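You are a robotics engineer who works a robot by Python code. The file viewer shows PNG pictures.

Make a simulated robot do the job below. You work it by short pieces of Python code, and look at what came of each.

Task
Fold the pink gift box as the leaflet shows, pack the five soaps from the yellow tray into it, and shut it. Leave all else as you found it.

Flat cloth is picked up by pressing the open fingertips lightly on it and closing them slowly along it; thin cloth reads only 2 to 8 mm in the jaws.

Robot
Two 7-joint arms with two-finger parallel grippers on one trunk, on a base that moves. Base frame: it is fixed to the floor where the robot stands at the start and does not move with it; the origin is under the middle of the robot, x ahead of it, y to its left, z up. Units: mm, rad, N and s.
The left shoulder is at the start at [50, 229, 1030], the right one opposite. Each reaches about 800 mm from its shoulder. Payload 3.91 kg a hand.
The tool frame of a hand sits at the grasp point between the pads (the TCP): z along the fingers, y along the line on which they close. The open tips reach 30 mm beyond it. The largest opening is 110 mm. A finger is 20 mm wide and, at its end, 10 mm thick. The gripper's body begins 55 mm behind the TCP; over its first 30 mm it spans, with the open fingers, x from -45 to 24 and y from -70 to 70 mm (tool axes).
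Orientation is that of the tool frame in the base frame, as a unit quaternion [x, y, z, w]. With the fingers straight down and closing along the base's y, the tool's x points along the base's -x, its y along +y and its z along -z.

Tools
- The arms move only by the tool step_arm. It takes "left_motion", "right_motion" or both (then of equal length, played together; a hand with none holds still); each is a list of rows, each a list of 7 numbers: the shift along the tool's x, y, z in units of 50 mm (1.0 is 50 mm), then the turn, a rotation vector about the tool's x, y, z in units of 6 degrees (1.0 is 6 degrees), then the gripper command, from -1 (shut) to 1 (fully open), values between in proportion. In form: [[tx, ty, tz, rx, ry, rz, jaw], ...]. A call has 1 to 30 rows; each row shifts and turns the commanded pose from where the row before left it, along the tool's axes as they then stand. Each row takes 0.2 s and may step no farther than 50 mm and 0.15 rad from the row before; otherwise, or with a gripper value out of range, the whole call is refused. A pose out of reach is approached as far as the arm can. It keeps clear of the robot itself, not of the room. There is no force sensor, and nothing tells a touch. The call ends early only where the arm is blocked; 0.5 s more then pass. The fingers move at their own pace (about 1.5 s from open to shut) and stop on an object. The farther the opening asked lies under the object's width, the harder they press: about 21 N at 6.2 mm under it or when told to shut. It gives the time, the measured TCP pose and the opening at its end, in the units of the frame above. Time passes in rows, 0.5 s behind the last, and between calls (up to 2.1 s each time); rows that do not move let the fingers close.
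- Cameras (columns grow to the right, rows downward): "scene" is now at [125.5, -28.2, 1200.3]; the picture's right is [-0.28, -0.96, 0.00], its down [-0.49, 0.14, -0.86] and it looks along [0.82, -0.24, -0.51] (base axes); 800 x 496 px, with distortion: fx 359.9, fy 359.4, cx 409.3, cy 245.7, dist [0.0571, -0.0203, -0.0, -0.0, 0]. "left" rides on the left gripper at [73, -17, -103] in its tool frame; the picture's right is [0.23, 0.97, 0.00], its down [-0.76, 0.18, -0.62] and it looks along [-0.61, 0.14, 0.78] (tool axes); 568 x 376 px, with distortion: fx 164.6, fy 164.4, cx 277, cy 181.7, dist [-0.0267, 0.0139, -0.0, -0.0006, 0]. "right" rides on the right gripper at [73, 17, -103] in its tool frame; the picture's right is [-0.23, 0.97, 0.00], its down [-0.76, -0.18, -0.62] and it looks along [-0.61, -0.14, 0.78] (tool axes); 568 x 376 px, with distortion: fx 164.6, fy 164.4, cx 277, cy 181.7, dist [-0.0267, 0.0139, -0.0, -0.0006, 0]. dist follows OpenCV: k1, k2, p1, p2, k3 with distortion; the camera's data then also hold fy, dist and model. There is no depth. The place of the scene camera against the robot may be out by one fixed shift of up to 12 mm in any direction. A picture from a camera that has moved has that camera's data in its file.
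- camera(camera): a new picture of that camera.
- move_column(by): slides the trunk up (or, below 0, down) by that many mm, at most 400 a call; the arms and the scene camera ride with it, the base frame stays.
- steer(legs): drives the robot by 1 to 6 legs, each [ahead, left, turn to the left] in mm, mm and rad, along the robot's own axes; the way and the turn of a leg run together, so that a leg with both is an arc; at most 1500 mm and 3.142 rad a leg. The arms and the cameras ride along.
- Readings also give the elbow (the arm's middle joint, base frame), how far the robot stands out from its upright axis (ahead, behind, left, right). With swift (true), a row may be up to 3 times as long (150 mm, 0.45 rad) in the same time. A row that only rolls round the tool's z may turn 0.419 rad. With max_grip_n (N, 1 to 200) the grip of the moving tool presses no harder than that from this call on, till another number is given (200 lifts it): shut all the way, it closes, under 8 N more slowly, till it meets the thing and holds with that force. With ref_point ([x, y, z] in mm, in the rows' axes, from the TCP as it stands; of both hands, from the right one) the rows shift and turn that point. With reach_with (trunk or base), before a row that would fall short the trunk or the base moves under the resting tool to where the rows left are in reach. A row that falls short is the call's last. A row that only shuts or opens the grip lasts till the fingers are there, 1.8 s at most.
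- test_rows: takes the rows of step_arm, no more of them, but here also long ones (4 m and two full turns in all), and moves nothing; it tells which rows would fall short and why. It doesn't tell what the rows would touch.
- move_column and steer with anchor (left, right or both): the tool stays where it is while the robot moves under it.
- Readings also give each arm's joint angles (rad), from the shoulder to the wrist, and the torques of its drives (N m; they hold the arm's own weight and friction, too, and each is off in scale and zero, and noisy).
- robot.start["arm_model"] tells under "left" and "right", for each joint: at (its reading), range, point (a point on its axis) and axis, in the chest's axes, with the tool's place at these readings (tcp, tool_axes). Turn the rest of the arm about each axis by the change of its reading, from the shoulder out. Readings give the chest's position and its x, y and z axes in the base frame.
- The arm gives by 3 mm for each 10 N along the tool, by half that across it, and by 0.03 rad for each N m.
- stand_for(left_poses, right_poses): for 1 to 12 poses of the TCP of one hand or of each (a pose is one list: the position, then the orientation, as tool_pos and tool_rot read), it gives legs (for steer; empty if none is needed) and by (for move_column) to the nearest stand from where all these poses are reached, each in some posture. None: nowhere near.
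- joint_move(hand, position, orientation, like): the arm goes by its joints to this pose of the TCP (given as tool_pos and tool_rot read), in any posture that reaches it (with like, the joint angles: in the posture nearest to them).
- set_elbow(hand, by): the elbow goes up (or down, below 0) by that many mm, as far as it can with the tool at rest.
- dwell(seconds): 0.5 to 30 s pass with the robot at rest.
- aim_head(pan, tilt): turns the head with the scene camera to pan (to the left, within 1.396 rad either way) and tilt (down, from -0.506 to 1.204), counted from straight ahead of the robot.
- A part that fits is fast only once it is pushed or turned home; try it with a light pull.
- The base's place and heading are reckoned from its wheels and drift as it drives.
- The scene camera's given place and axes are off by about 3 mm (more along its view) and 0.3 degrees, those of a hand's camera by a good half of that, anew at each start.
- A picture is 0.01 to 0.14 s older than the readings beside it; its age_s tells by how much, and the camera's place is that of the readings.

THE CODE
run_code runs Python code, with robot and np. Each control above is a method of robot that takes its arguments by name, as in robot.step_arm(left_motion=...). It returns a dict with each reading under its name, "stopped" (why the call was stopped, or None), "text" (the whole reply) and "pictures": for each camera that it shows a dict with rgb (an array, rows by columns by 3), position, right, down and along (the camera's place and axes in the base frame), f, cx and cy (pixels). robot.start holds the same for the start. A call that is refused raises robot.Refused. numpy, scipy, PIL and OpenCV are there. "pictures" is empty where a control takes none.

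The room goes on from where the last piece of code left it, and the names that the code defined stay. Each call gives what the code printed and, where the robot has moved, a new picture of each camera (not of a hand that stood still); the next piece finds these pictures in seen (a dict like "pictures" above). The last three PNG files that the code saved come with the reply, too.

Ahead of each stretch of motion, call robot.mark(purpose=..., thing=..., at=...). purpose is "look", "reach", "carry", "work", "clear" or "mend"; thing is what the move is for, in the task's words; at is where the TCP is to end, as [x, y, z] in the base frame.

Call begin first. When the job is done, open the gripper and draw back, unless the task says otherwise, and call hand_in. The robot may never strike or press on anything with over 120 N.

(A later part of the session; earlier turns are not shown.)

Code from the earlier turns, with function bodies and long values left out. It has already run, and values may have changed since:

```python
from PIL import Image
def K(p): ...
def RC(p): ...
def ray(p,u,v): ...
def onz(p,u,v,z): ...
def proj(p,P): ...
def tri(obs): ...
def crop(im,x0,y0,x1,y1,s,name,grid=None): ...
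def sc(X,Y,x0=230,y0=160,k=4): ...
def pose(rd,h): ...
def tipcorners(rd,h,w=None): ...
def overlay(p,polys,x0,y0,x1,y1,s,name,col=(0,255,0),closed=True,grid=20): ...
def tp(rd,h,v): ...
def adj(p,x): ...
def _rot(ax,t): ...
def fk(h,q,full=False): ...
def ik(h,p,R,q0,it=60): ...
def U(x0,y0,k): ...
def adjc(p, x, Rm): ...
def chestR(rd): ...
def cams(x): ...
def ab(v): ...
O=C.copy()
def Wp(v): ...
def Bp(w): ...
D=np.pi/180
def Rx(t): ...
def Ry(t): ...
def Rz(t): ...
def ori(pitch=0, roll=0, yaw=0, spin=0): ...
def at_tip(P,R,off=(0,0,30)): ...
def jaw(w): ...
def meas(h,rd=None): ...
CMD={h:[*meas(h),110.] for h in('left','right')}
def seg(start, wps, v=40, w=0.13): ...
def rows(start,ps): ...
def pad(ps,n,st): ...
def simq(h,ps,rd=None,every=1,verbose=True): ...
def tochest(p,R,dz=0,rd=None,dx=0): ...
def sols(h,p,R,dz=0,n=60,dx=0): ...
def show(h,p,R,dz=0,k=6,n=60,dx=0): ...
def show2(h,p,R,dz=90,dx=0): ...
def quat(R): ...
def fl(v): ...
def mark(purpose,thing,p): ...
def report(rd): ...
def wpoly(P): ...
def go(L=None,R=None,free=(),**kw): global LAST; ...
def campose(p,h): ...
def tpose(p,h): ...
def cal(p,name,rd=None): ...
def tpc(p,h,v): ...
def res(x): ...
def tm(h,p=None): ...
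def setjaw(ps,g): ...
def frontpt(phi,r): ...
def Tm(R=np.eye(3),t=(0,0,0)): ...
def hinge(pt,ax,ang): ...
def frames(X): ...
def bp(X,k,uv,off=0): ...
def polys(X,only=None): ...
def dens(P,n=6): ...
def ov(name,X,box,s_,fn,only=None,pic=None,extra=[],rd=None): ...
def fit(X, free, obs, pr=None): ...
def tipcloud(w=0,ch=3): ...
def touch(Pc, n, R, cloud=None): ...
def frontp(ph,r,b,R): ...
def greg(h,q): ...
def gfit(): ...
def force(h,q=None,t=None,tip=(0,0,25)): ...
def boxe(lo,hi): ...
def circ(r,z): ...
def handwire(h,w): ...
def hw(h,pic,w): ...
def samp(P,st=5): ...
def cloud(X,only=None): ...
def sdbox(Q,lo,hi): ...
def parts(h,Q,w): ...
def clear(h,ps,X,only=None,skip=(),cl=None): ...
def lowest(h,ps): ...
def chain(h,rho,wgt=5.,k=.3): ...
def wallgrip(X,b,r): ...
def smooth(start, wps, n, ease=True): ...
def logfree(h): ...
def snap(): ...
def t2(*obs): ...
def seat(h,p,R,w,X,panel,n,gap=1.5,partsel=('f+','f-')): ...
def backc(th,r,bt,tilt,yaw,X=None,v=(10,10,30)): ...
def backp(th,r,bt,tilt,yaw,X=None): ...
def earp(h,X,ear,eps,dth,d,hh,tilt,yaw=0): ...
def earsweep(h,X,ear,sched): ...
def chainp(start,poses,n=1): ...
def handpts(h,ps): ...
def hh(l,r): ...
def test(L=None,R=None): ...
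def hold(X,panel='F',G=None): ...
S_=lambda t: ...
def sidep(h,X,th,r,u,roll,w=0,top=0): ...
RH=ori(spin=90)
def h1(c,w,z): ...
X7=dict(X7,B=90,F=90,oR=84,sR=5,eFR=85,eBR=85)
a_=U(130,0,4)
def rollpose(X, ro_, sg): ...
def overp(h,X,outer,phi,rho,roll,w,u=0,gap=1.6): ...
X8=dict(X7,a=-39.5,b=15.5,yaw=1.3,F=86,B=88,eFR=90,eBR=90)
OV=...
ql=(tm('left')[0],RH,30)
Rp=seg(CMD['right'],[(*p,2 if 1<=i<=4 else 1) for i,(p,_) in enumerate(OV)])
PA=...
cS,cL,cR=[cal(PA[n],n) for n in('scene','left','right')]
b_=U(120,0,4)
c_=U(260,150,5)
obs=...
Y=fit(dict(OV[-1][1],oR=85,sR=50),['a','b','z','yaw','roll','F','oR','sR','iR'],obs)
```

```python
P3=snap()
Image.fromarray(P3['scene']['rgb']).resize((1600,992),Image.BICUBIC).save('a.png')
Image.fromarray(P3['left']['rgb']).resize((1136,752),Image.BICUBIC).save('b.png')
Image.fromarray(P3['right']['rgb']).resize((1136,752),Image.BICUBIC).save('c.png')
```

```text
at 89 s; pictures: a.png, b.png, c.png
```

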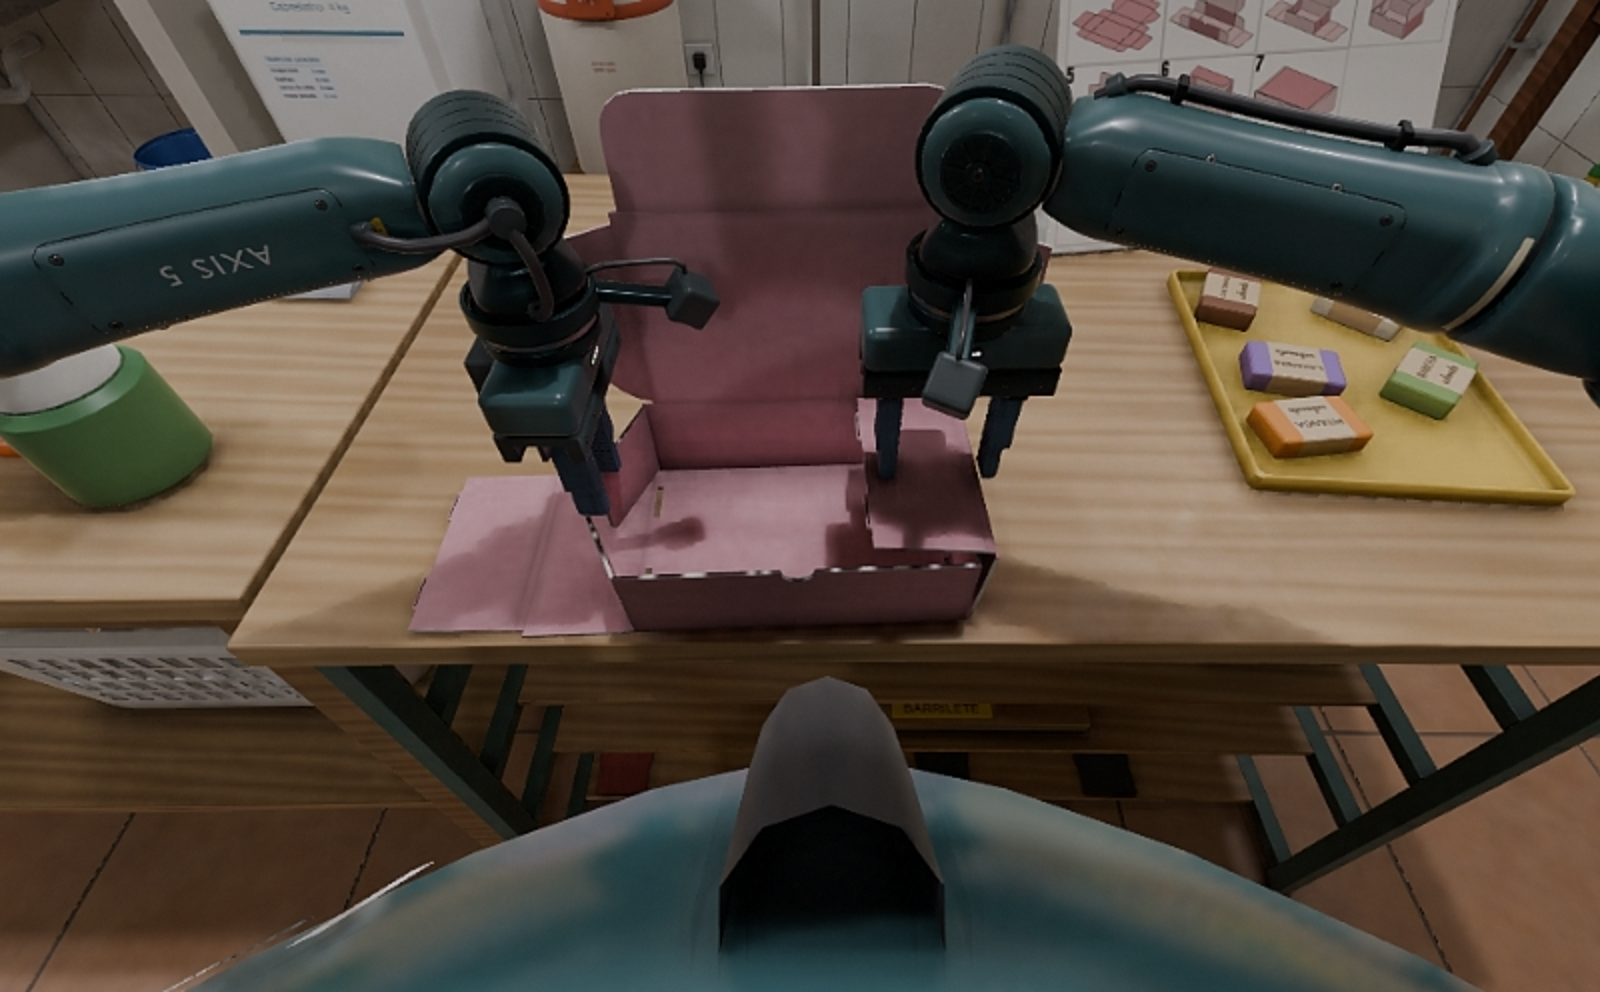

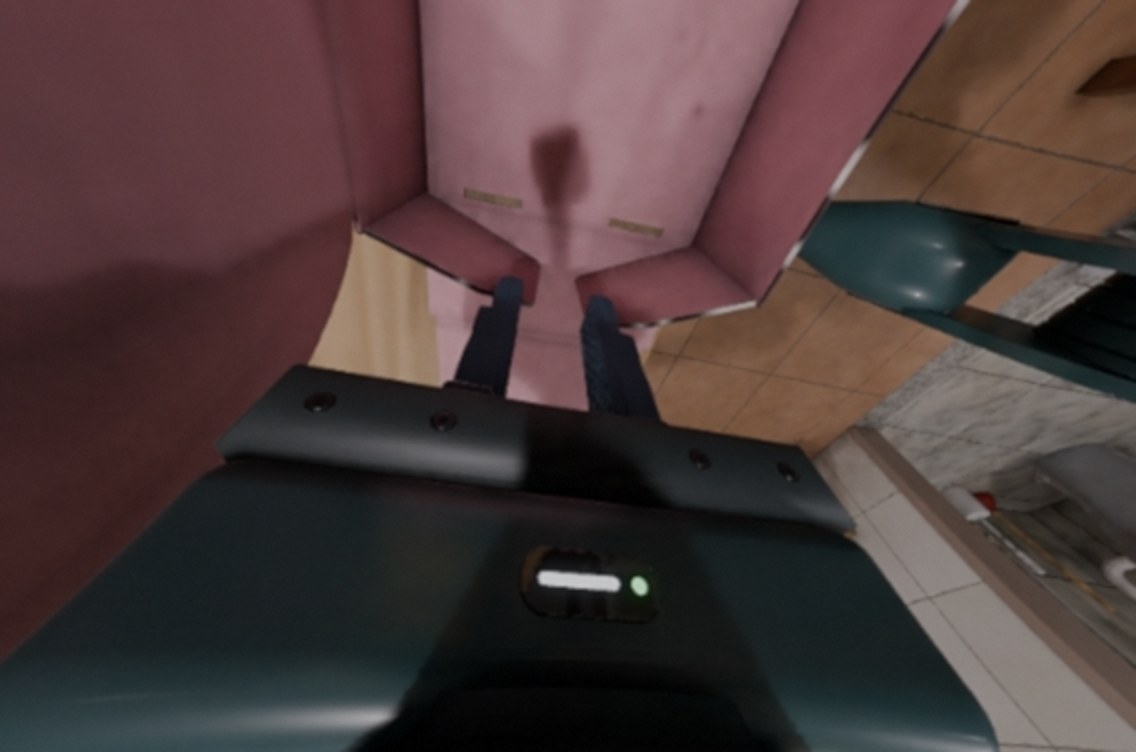

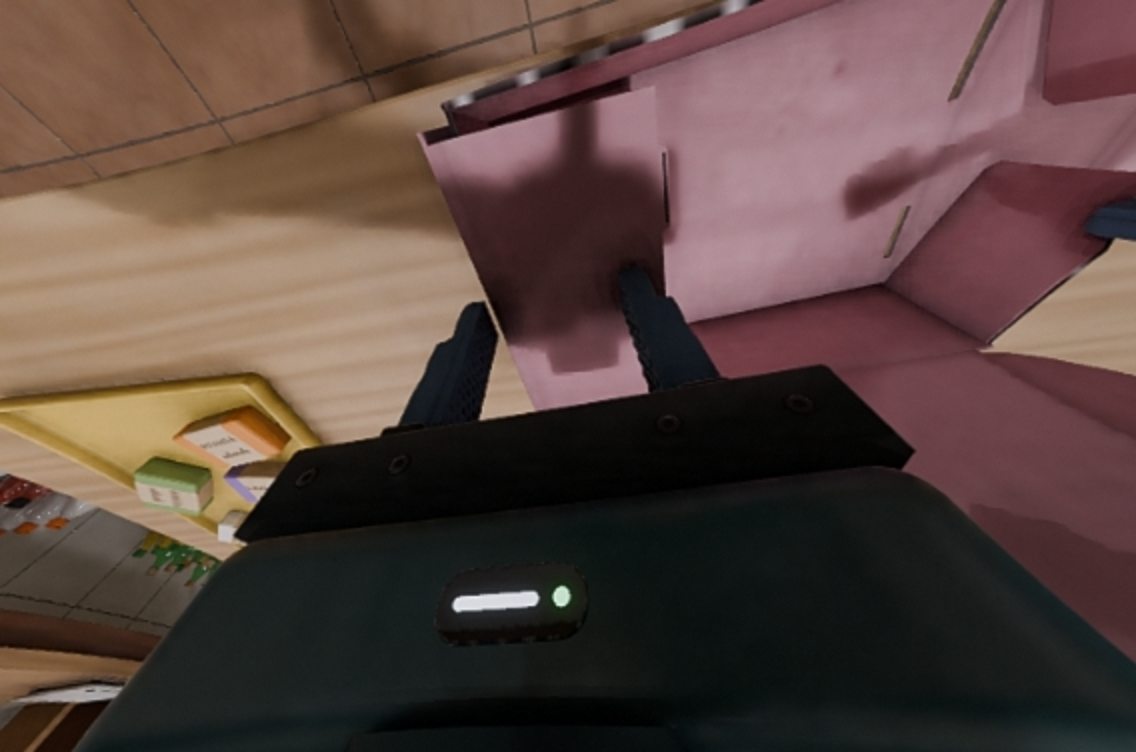

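```python
RV=ori(yaw=2.0)
def strad(bi,bo,z,a=-35.0,R=RV):
    return (at_tip([a,(bi+bo)/2,z],R),R,abs(bi-bo))
K=[strad(-52,-117,79.5,-37.2),strad(-52,-117,75,-37),strad(-52,-117,68,-36.6),strad(-55,-115,60,-36.2),strad(-61,-111,52,-35.8),strad(-66,-108,45,-35.4)]
pR=chainp(CMD['right'],K)
print([ (p.round(1),w) for p,R,w in pR])
print(clear('right',pR[-1],dict(Y,oR=88,sR=70,iR=65))[:6])
mark('work','pink gift box: right inner wall',pR[-1][0])
rd=go(R=pR)
print(rd['text'])
print(force('right'),force('left'))
```

```text
[(array([-37.2, -84.5, 109.5]), 65.0), (array([-37. , -84.5, 105. ]), 65.0), (array([-36.6, -84.5,  98. ]), 65.0), (array([-36.2, -85. ,  90. ]), 60.0), (array([-35.8, -86. ,  82. ]), 50.0), (array([-35.4, -87. ,  75. ]), 42.0)]
[(-1.0, 'f+', 'iR'), (3.6, 'f-', 'oR'), (3.6, 'f-', 'sR'), (7.9, 'f-', 'eFR'), (8.0, 'f-', 'eBR'), (9.2, 'f-', 'iR')]
t 90.2 stopped None
left tcp [-41.3 152.7  92.8] err [-0.3  1.2  5.3] rot [ 0.1 -0.3 -0. ] w 28.7 q [ 1.44  0.71 -1.49  1.82 -1.68  1.59 -0.47] tau [6.44, -1.61, 2.66, 1.93, 0.1, -0.95, -0.15]
right tcp [-36.3 -87.5  73.9] err [-0.9 -0.5 -1.1] rot [0.3 0.1 0. ] w 42.2 q [ 1.37  0.49 -1.47  1.7   1.4  -1.6   1.17] tau [11.9, 1.55, 5.36, 0.64, -0.28, -0.3, -0.08]
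clock: 90.2
left_tool_pos: [767.3, 2.5, 892.9]
left_tool_rot: [-0.563, 0.827, -0.002, 0.002]
left_gripper_width: 28.7
left_joint angles: [1.436, 0.709, -1.491, 1.817, -1.677, 1.587, -0.471]
left_joint torques: [6.44, -1.61, 2.66, 1.93, 0.1, -0.95, -0.15]
left_elbow: [718.8, 299.7, 1078.8]
right_tool_pos: [684.0, -222.9, 874.0]
right_tool_rot: [0.169, 0.986, 0.003, 0.0]
right_gripper_width: 42.2
right_joint angles: [1.374, 0.489, -1.466, 1.7, 1.405, -1.6, 1.166]
right_joint torques: [11.9, 1.55, 5.36, 0.64, -0.28, -0.3, -0.08]
right_elbow: [469.9, -433.6, 1057.2]
right joints allow a turn about the tool's z of: [1.92, -4.189]
trunk travel left (down, up): [-330.0, 173.0]
robot x, y, heading: [290.6, 17.0, -0.373]
stands out: [505.0, 295.0, 477.0, 418.0]
chest position: [290.9, 19.6, 1110.7]
chest axes: [[0.9319, -0.3626, 0.0016], [0.3626, 0.9319, -0.0001], [-0.0015, 0.0007, 1.0]]
head pan, tilt: [0.0, 0.848]
[ 0.7 -1.6 -3.3] [  2.6  -3.9 -14.9]
at 90 s; pictures: scene, right
```

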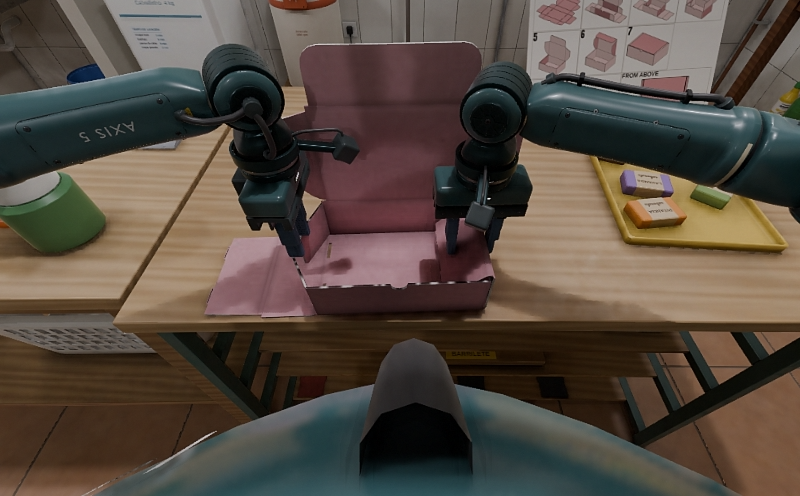

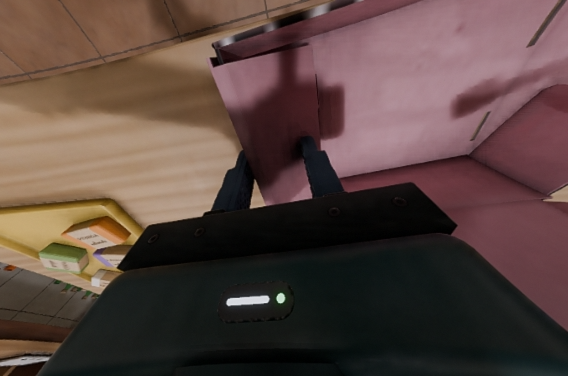

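```python
Y2=dict(Y,oR=86,sR=70,iR=65)
crop(seen['scene'],410,180,530,330,7,'a.png',grid=20)
crop(seen['right'],180,10,380,230,5,'b.png',grid=20)
ov('right',Y2,(180,10,380,230),5,'c.png')
```

```text
Traceback (most recent call last):
  File "code76", line 4, in <module>
    ov('right',Y2,(180,10,380,230),5,'c.png')
    ~~^^^^^^^^^^^^^^^^^^^^^^^^^^^^^^^^^^^^^^^
  File "code26", line 37, in ov
    return overlay(c,ps,*box,s_,fn)
  File "code4", line 12, in overlay
    uv=(proj(p,P)-[x0,y0]+.5)*s-.5
        ~~~~^^^^^
  File "code2", line 14, in proj
    uv,_=cv2.projectPoints(Q,np.zeros(3),np.zeros(3),K(p),np.array(p['dist'],float)); return uv[:,0,:]
                                                     ~^^^
TypeError: 'list' object is not callable
at 90 s; pictures: a.png, b.png
```

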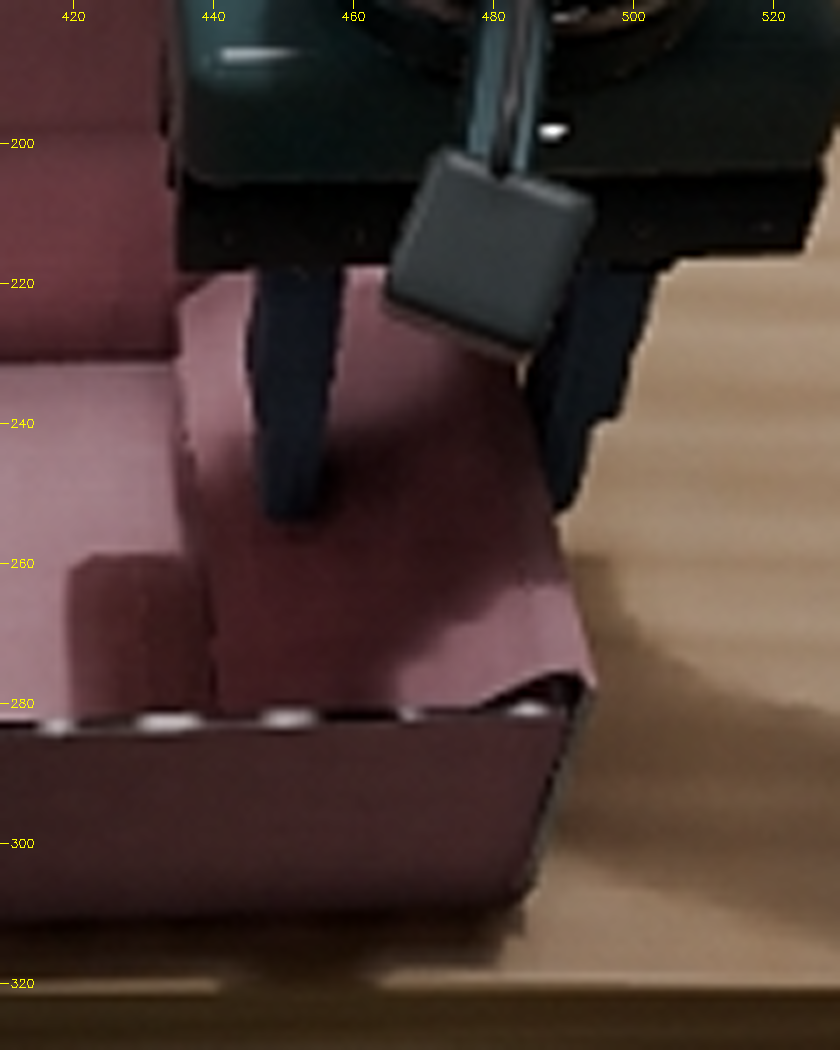

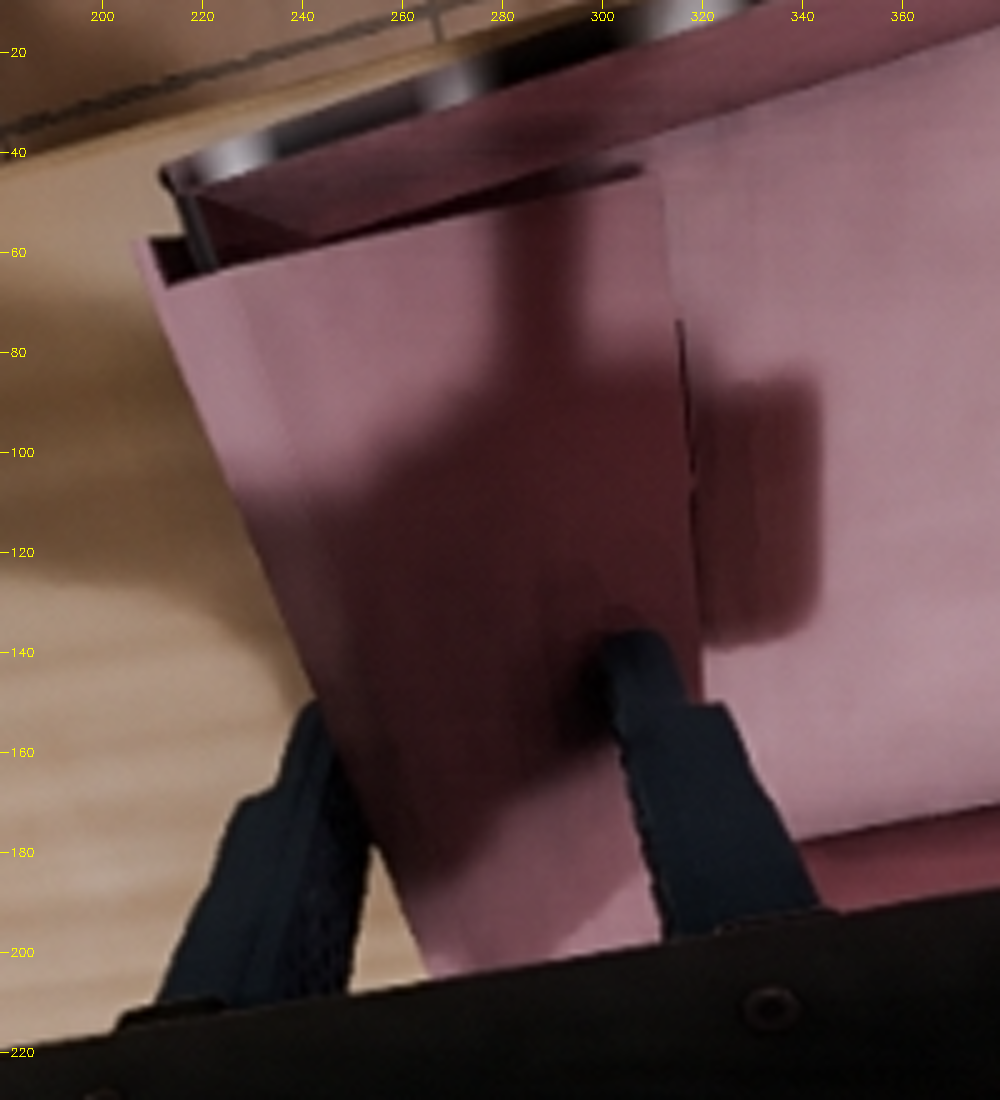

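```python
def K(p): return np.array([[p['f'],0,p['cx']],[0,p.get('fy',p['f']),p['cy']],[0,0,1.]])
print([k for k in seen['right'] if k!='rgb'])
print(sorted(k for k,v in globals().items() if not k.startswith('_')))
ov('right',Y2,(180,10,380,230),5,'c.png')
```

```text
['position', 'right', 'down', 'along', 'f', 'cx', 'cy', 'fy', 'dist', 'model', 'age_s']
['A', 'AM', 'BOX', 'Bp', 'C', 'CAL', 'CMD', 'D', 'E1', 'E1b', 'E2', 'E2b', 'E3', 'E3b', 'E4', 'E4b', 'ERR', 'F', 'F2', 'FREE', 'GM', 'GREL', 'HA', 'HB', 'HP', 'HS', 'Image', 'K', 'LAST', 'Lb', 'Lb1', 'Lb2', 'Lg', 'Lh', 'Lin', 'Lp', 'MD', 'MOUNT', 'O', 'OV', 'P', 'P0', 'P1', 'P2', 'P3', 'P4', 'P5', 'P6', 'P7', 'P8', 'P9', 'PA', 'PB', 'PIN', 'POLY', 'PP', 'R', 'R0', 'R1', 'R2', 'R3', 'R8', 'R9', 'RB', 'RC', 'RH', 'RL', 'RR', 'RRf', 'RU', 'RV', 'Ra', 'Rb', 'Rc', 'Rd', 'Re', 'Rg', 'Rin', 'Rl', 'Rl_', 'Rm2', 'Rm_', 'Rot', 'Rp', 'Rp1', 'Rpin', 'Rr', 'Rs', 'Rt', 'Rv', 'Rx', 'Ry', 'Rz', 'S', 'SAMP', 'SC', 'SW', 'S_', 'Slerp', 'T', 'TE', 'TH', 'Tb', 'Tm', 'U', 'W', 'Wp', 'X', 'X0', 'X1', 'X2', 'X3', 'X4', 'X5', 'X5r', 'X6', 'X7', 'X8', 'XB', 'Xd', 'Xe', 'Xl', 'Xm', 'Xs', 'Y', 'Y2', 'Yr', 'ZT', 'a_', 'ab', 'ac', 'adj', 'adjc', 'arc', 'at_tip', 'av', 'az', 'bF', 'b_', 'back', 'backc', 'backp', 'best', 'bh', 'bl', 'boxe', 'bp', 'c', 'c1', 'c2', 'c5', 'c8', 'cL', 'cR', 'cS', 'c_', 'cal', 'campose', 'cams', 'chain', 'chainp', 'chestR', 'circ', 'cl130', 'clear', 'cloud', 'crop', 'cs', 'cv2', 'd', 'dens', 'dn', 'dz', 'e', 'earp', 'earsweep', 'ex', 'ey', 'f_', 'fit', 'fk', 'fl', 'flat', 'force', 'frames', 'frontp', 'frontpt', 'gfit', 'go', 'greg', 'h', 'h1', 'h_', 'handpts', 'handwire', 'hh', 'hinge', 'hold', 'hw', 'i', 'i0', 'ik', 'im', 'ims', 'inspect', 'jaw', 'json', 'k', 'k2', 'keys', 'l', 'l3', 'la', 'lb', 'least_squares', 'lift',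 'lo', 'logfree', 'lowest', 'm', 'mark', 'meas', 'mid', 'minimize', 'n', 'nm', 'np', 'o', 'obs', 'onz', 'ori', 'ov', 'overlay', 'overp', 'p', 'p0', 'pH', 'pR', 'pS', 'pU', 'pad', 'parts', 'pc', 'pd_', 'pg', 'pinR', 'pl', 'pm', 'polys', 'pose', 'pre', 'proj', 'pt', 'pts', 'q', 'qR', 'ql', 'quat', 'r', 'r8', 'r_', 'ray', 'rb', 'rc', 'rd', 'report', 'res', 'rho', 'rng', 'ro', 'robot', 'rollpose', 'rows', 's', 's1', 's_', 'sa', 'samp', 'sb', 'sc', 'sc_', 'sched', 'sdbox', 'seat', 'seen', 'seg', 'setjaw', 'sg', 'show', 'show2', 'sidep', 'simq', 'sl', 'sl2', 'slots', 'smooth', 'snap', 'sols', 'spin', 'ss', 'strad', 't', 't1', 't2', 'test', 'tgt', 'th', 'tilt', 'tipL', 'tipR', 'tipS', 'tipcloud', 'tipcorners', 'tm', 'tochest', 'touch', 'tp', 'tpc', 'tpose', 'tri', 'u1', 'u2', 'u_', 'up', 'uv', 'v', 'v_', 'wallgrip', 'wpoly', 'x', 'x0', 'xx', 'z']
at 90 s; pictures: c.png
```

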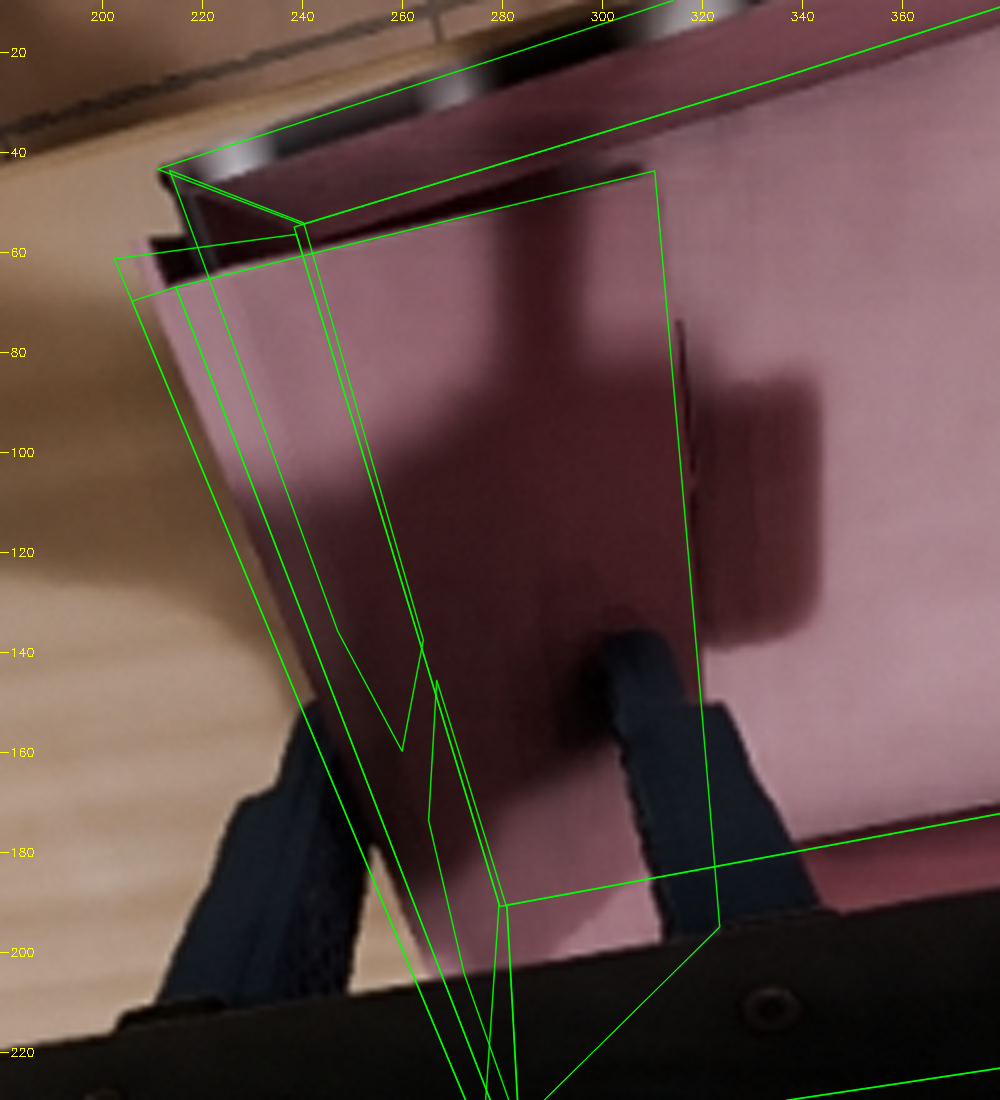

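```python
KK=[strad(-72,-106.5,39),strad(-79,-105,34),strad(-85,-104.5,31),strad(-90,-104,29),strad(-95,-104,28),strad(-99.3,-99.3,27),strad(-99.3,-99.3,26),strad(-99.3,-99.3,25)]
pR=chainp(CMD['right'],KK)
mark('work','pink gift box: right inner wall',pR[-1][0])
rd=go(R=pR)
print(rd['text'][:400]); print([k for k in rd])
print(force('right'),force('left'))
crop(seen['scene'],410,180,530,330,7,'a.png',grid=20) if False else None
P4=snap()
crop(P4['scene'],400,180,530,330,7,'a.png',grid=20)
crop(P4['right'],180,0,380,230,5,'b.png',grid=20)
```

```text
t 92.0 stopped None
left tcp [-41.6 152.9  92.7] err [-0.6  1.4  5.2] rot [-0.1 -0.3 -0. ] w 29.3 q [ 1.44  0.71 -1.49  1.82 -1.68  1.58 -0.47] tau [6.56, -1.5, 2.56, 2.53, 0.46, -0.74, -0.08]
right tcp [-35.3 -96.7  65.4] err [-0.3  2.6 10.4] rot [ 1.1 -0.5  0.4] w 20.4 q [ 1.35  0.52 -1.47  1.71  1.39 -1.57  1.14] tau [4.68, 3.64, -0.98, -1.38, -1.15, -0.94, -0.13]
clock: 92.0
left_tool_pos: [767.1, 2.8, 892.8]
left_tool_rot: [-0.563, 0.827, -0.003, 0.001]
left_gripper_width: 29.3
left_joint angles: [1.436, 0.707, -1.492, 1.815, -1.679, 1.585, -0.473]
left_joint torques: [6.56, -1.5, 2.56, 2.53, 0.46, -0.74, -0.08]
left_elbow: [718.8, 299.7, 1078.8]
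right_tool_pos: [681.6, -231.8, 865.5]
right_tool_rot: [0.166, 0.986, 0.009, 0.006]
right_gripper_width: 20.4

['stopped', 'text', 'clock', 'left_tool_pos', 'left_tool_rot', 'left_gripper_width', 'left_joint angles', 'left_joint torques', 'left_elbow', 'right_tool_pos', 'right_tool_rot', 'right_gripper_width', 'right_joint angles', 'right_joint torques', 'right_elbow', "right joints allow a turn about the tool's z of", 'trunk travel left (down, up)', 'robot x, y, heading', 'stands out', 'chest position', 'chest axes', 'head pan, tilt', 'pictures']
[  3.1  -5.1 -22.6] [  0.6  -3.7 -13.8]
at 92 s; pictures: scene, right, a.png, b.png
```

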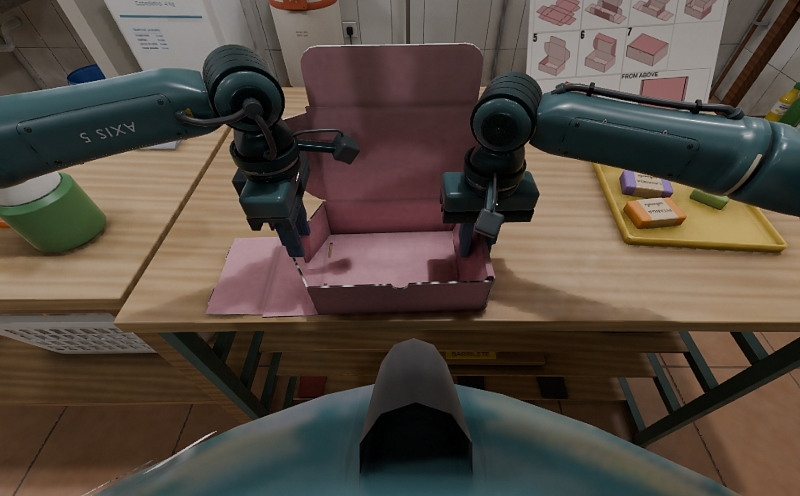

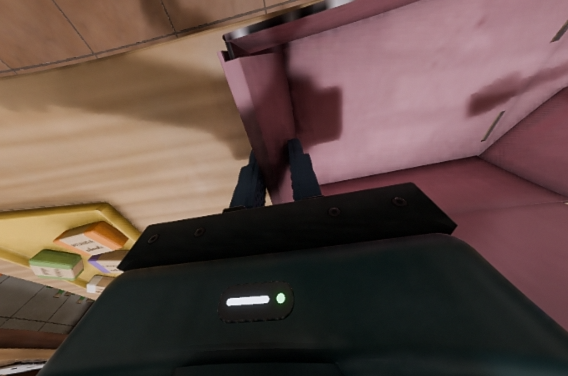

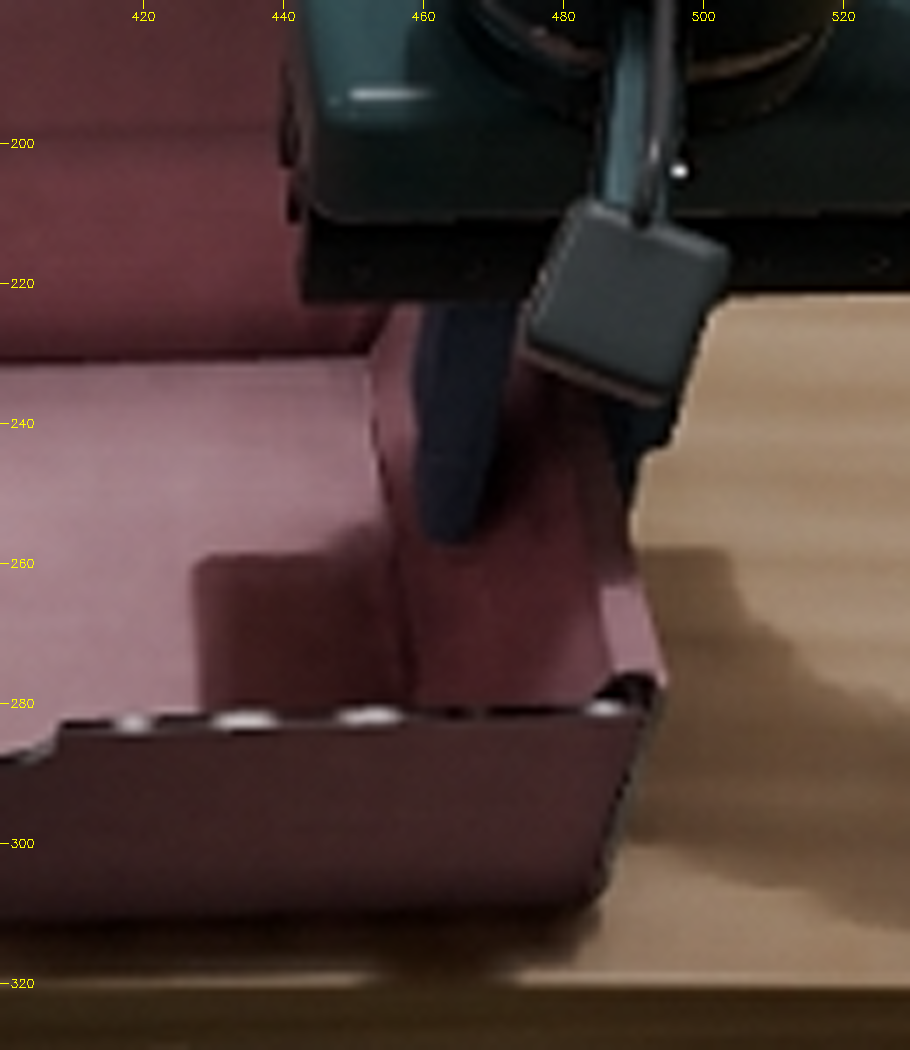

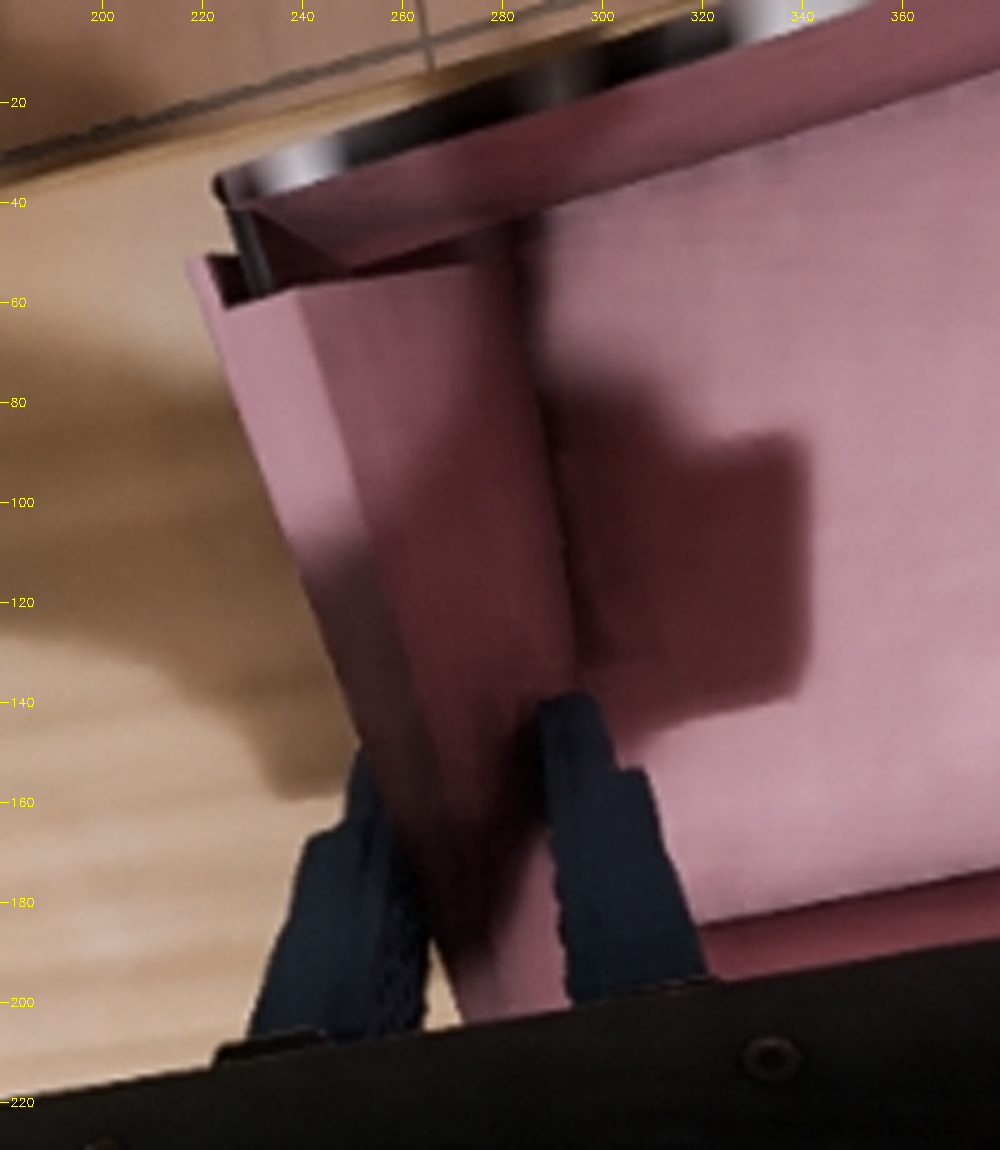

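```python
pR=chainp(CMD['right'],[strad(-98,-98,31),strad(-97.5,-97.5,36),strad(-97.5,-97.5,38),strad(-97.5,-97.5,38)])
mark('work','pink gift box: right inner wall',pR[-1][0])
rd=go(R=pR)
print(rd['text'][:100])
print(force('right'),force('left'))
P4=snap()
crop(P4['scene'],400,180,530,330,7,'a.png',grid=20)
crop(P4['right'],180,0,380,230,5,'b.png',grid=20)
```

```text
t 93.6 stopped None
left tcp [-41.  152.5  92.4] err [-0.   1.   4.9] rot [-0.1 -0.3 -0. ] w 29.3 q [ 1.44  0.71 -1.49  1.82 -1.68  1.59 -0.47] tau [6.66, -1.63, 3.19, 2.16, 0.22, -0.77, -0.08]
right tcp [-34.7 -97.2  68.2] err [0.3 0.3 0.2] rot [ 0.9 -0.3  0.2] w 20.4 q [ 1.35  0.52 -1.46  1.72  1.39 -1.58  1.14] tau [12.73, 1.56, 6.0, 0.18, -0.23, -0.75, -0.08]
clock: 93.6
left_tool_pos: [767.5, 2.2, 892.5]
left_tool_rot: [-0.563, 0.827, -0.003, 0.001]
left_gr
[-0.2 -3.5 -0.2] [  1.7  -3.5 -13.1]
at 94 s; pictures: scene, a.png, b.png
```

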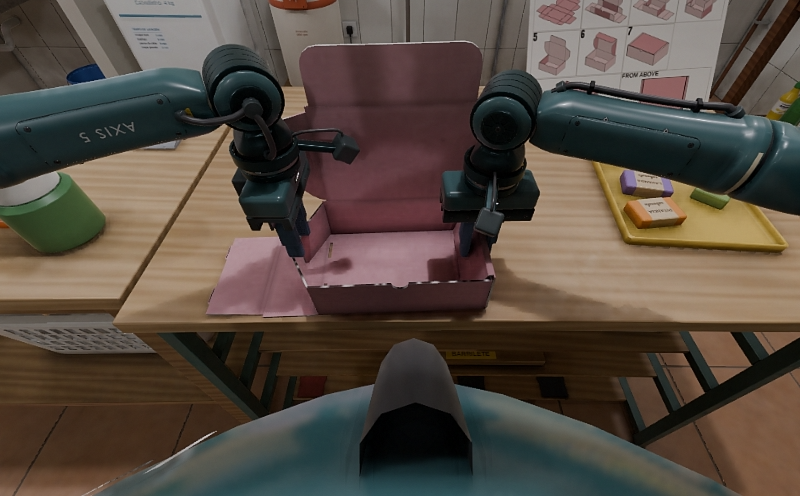

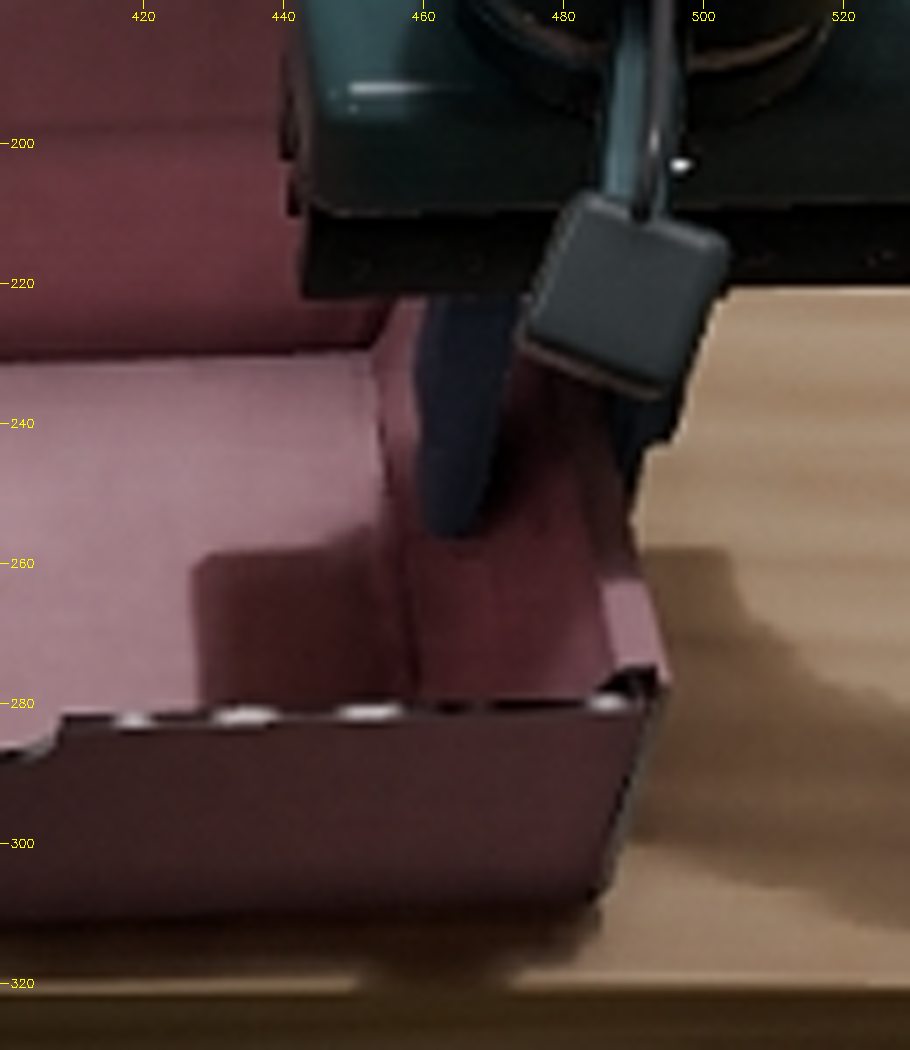

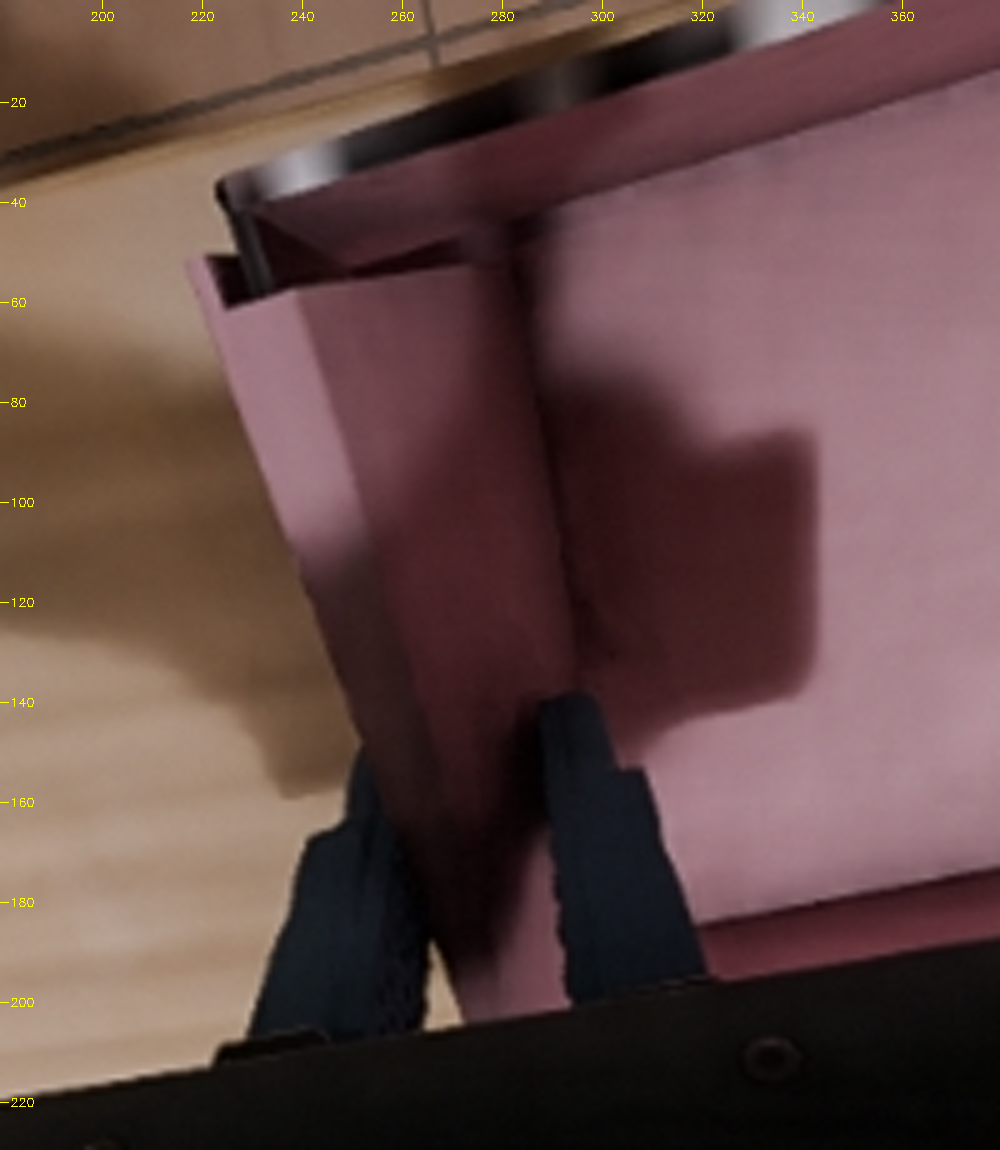

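```python
cR=cal(P4['right'],'right'); cS=cal(P4['scene'],'scene'); cL=cal(P4['left'],'left')
for uv in [(284,48),(288,72),(291,95),(295,130)]:
    print('foot',Bp(onz(cR,*uv,O[2]+6.5)).round(1))
for uv in [(453.5,231),(455,250),(458.5,278)]:
    print('foot scene',Bp(onz(cS,*uv,O[2]+6.5)).round(1))
uS=U(400,180,7); uR=U(180,0,5)
print('strip inner front',t2((cR,*uR(298,288)),(cS,*uS(618,676))))
print('strip outer front',t2((cR,*uR(226,305)),(cS,*uS(660,668))))
print('outer top front',t2((cR,*uR(190,258)),(cS,*uS(669,681))))
print('front wall top right',t2((cR,*uR(220,185)),(cS,*uS(640,705))))
crop(P4['scene'],440,215,510,320,12,'a.png',grid=10)
im=(np.clip((P4['right']['rgb']/255.)**.55,0,1)*255).astype(np.uint8)
crop(im,200,20,330,210,7,'b.png',grid=10)
im=(np.clip((P4['scene']['rgb']/255.)**.55,0,1)*255).astype(np.uint8)
crop(im,440,215,510,320,12,'a.png',grid=10)
```

```text
foot [-105.5  -76.1    6.5]
foot [-89.6 -75.4   6.5]
foot [-71.9 -75.4   6.5]
foot [-39.3 -75.8   6.5]
foot scene [ 37.8 -75.8   6.5]
foot scene [ -4.  -74.9   6.5]
foot scene [-59.  -75.6   6.5]
strip inner front (array([-106. , -100.7,   75. ]), [array([-1.5,  0.1]), array([-0.6, -0. ])])
strip outer front (array([-106. , -107.4,   77.3]), [array([-2.4,  0.4]), array([-0.9,  0.1])])
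outer top front (array([-109.6, -108.6,   78.3]), [array([-1.7,  0.3]), array([-0.6,  0.1])])
front wall top right (array([-113.7, -103.9,   76.8]), [array([-0.1,  0. ]), array([-0.,  0.])])
at 94 s; pictures: b.png, a.png
```

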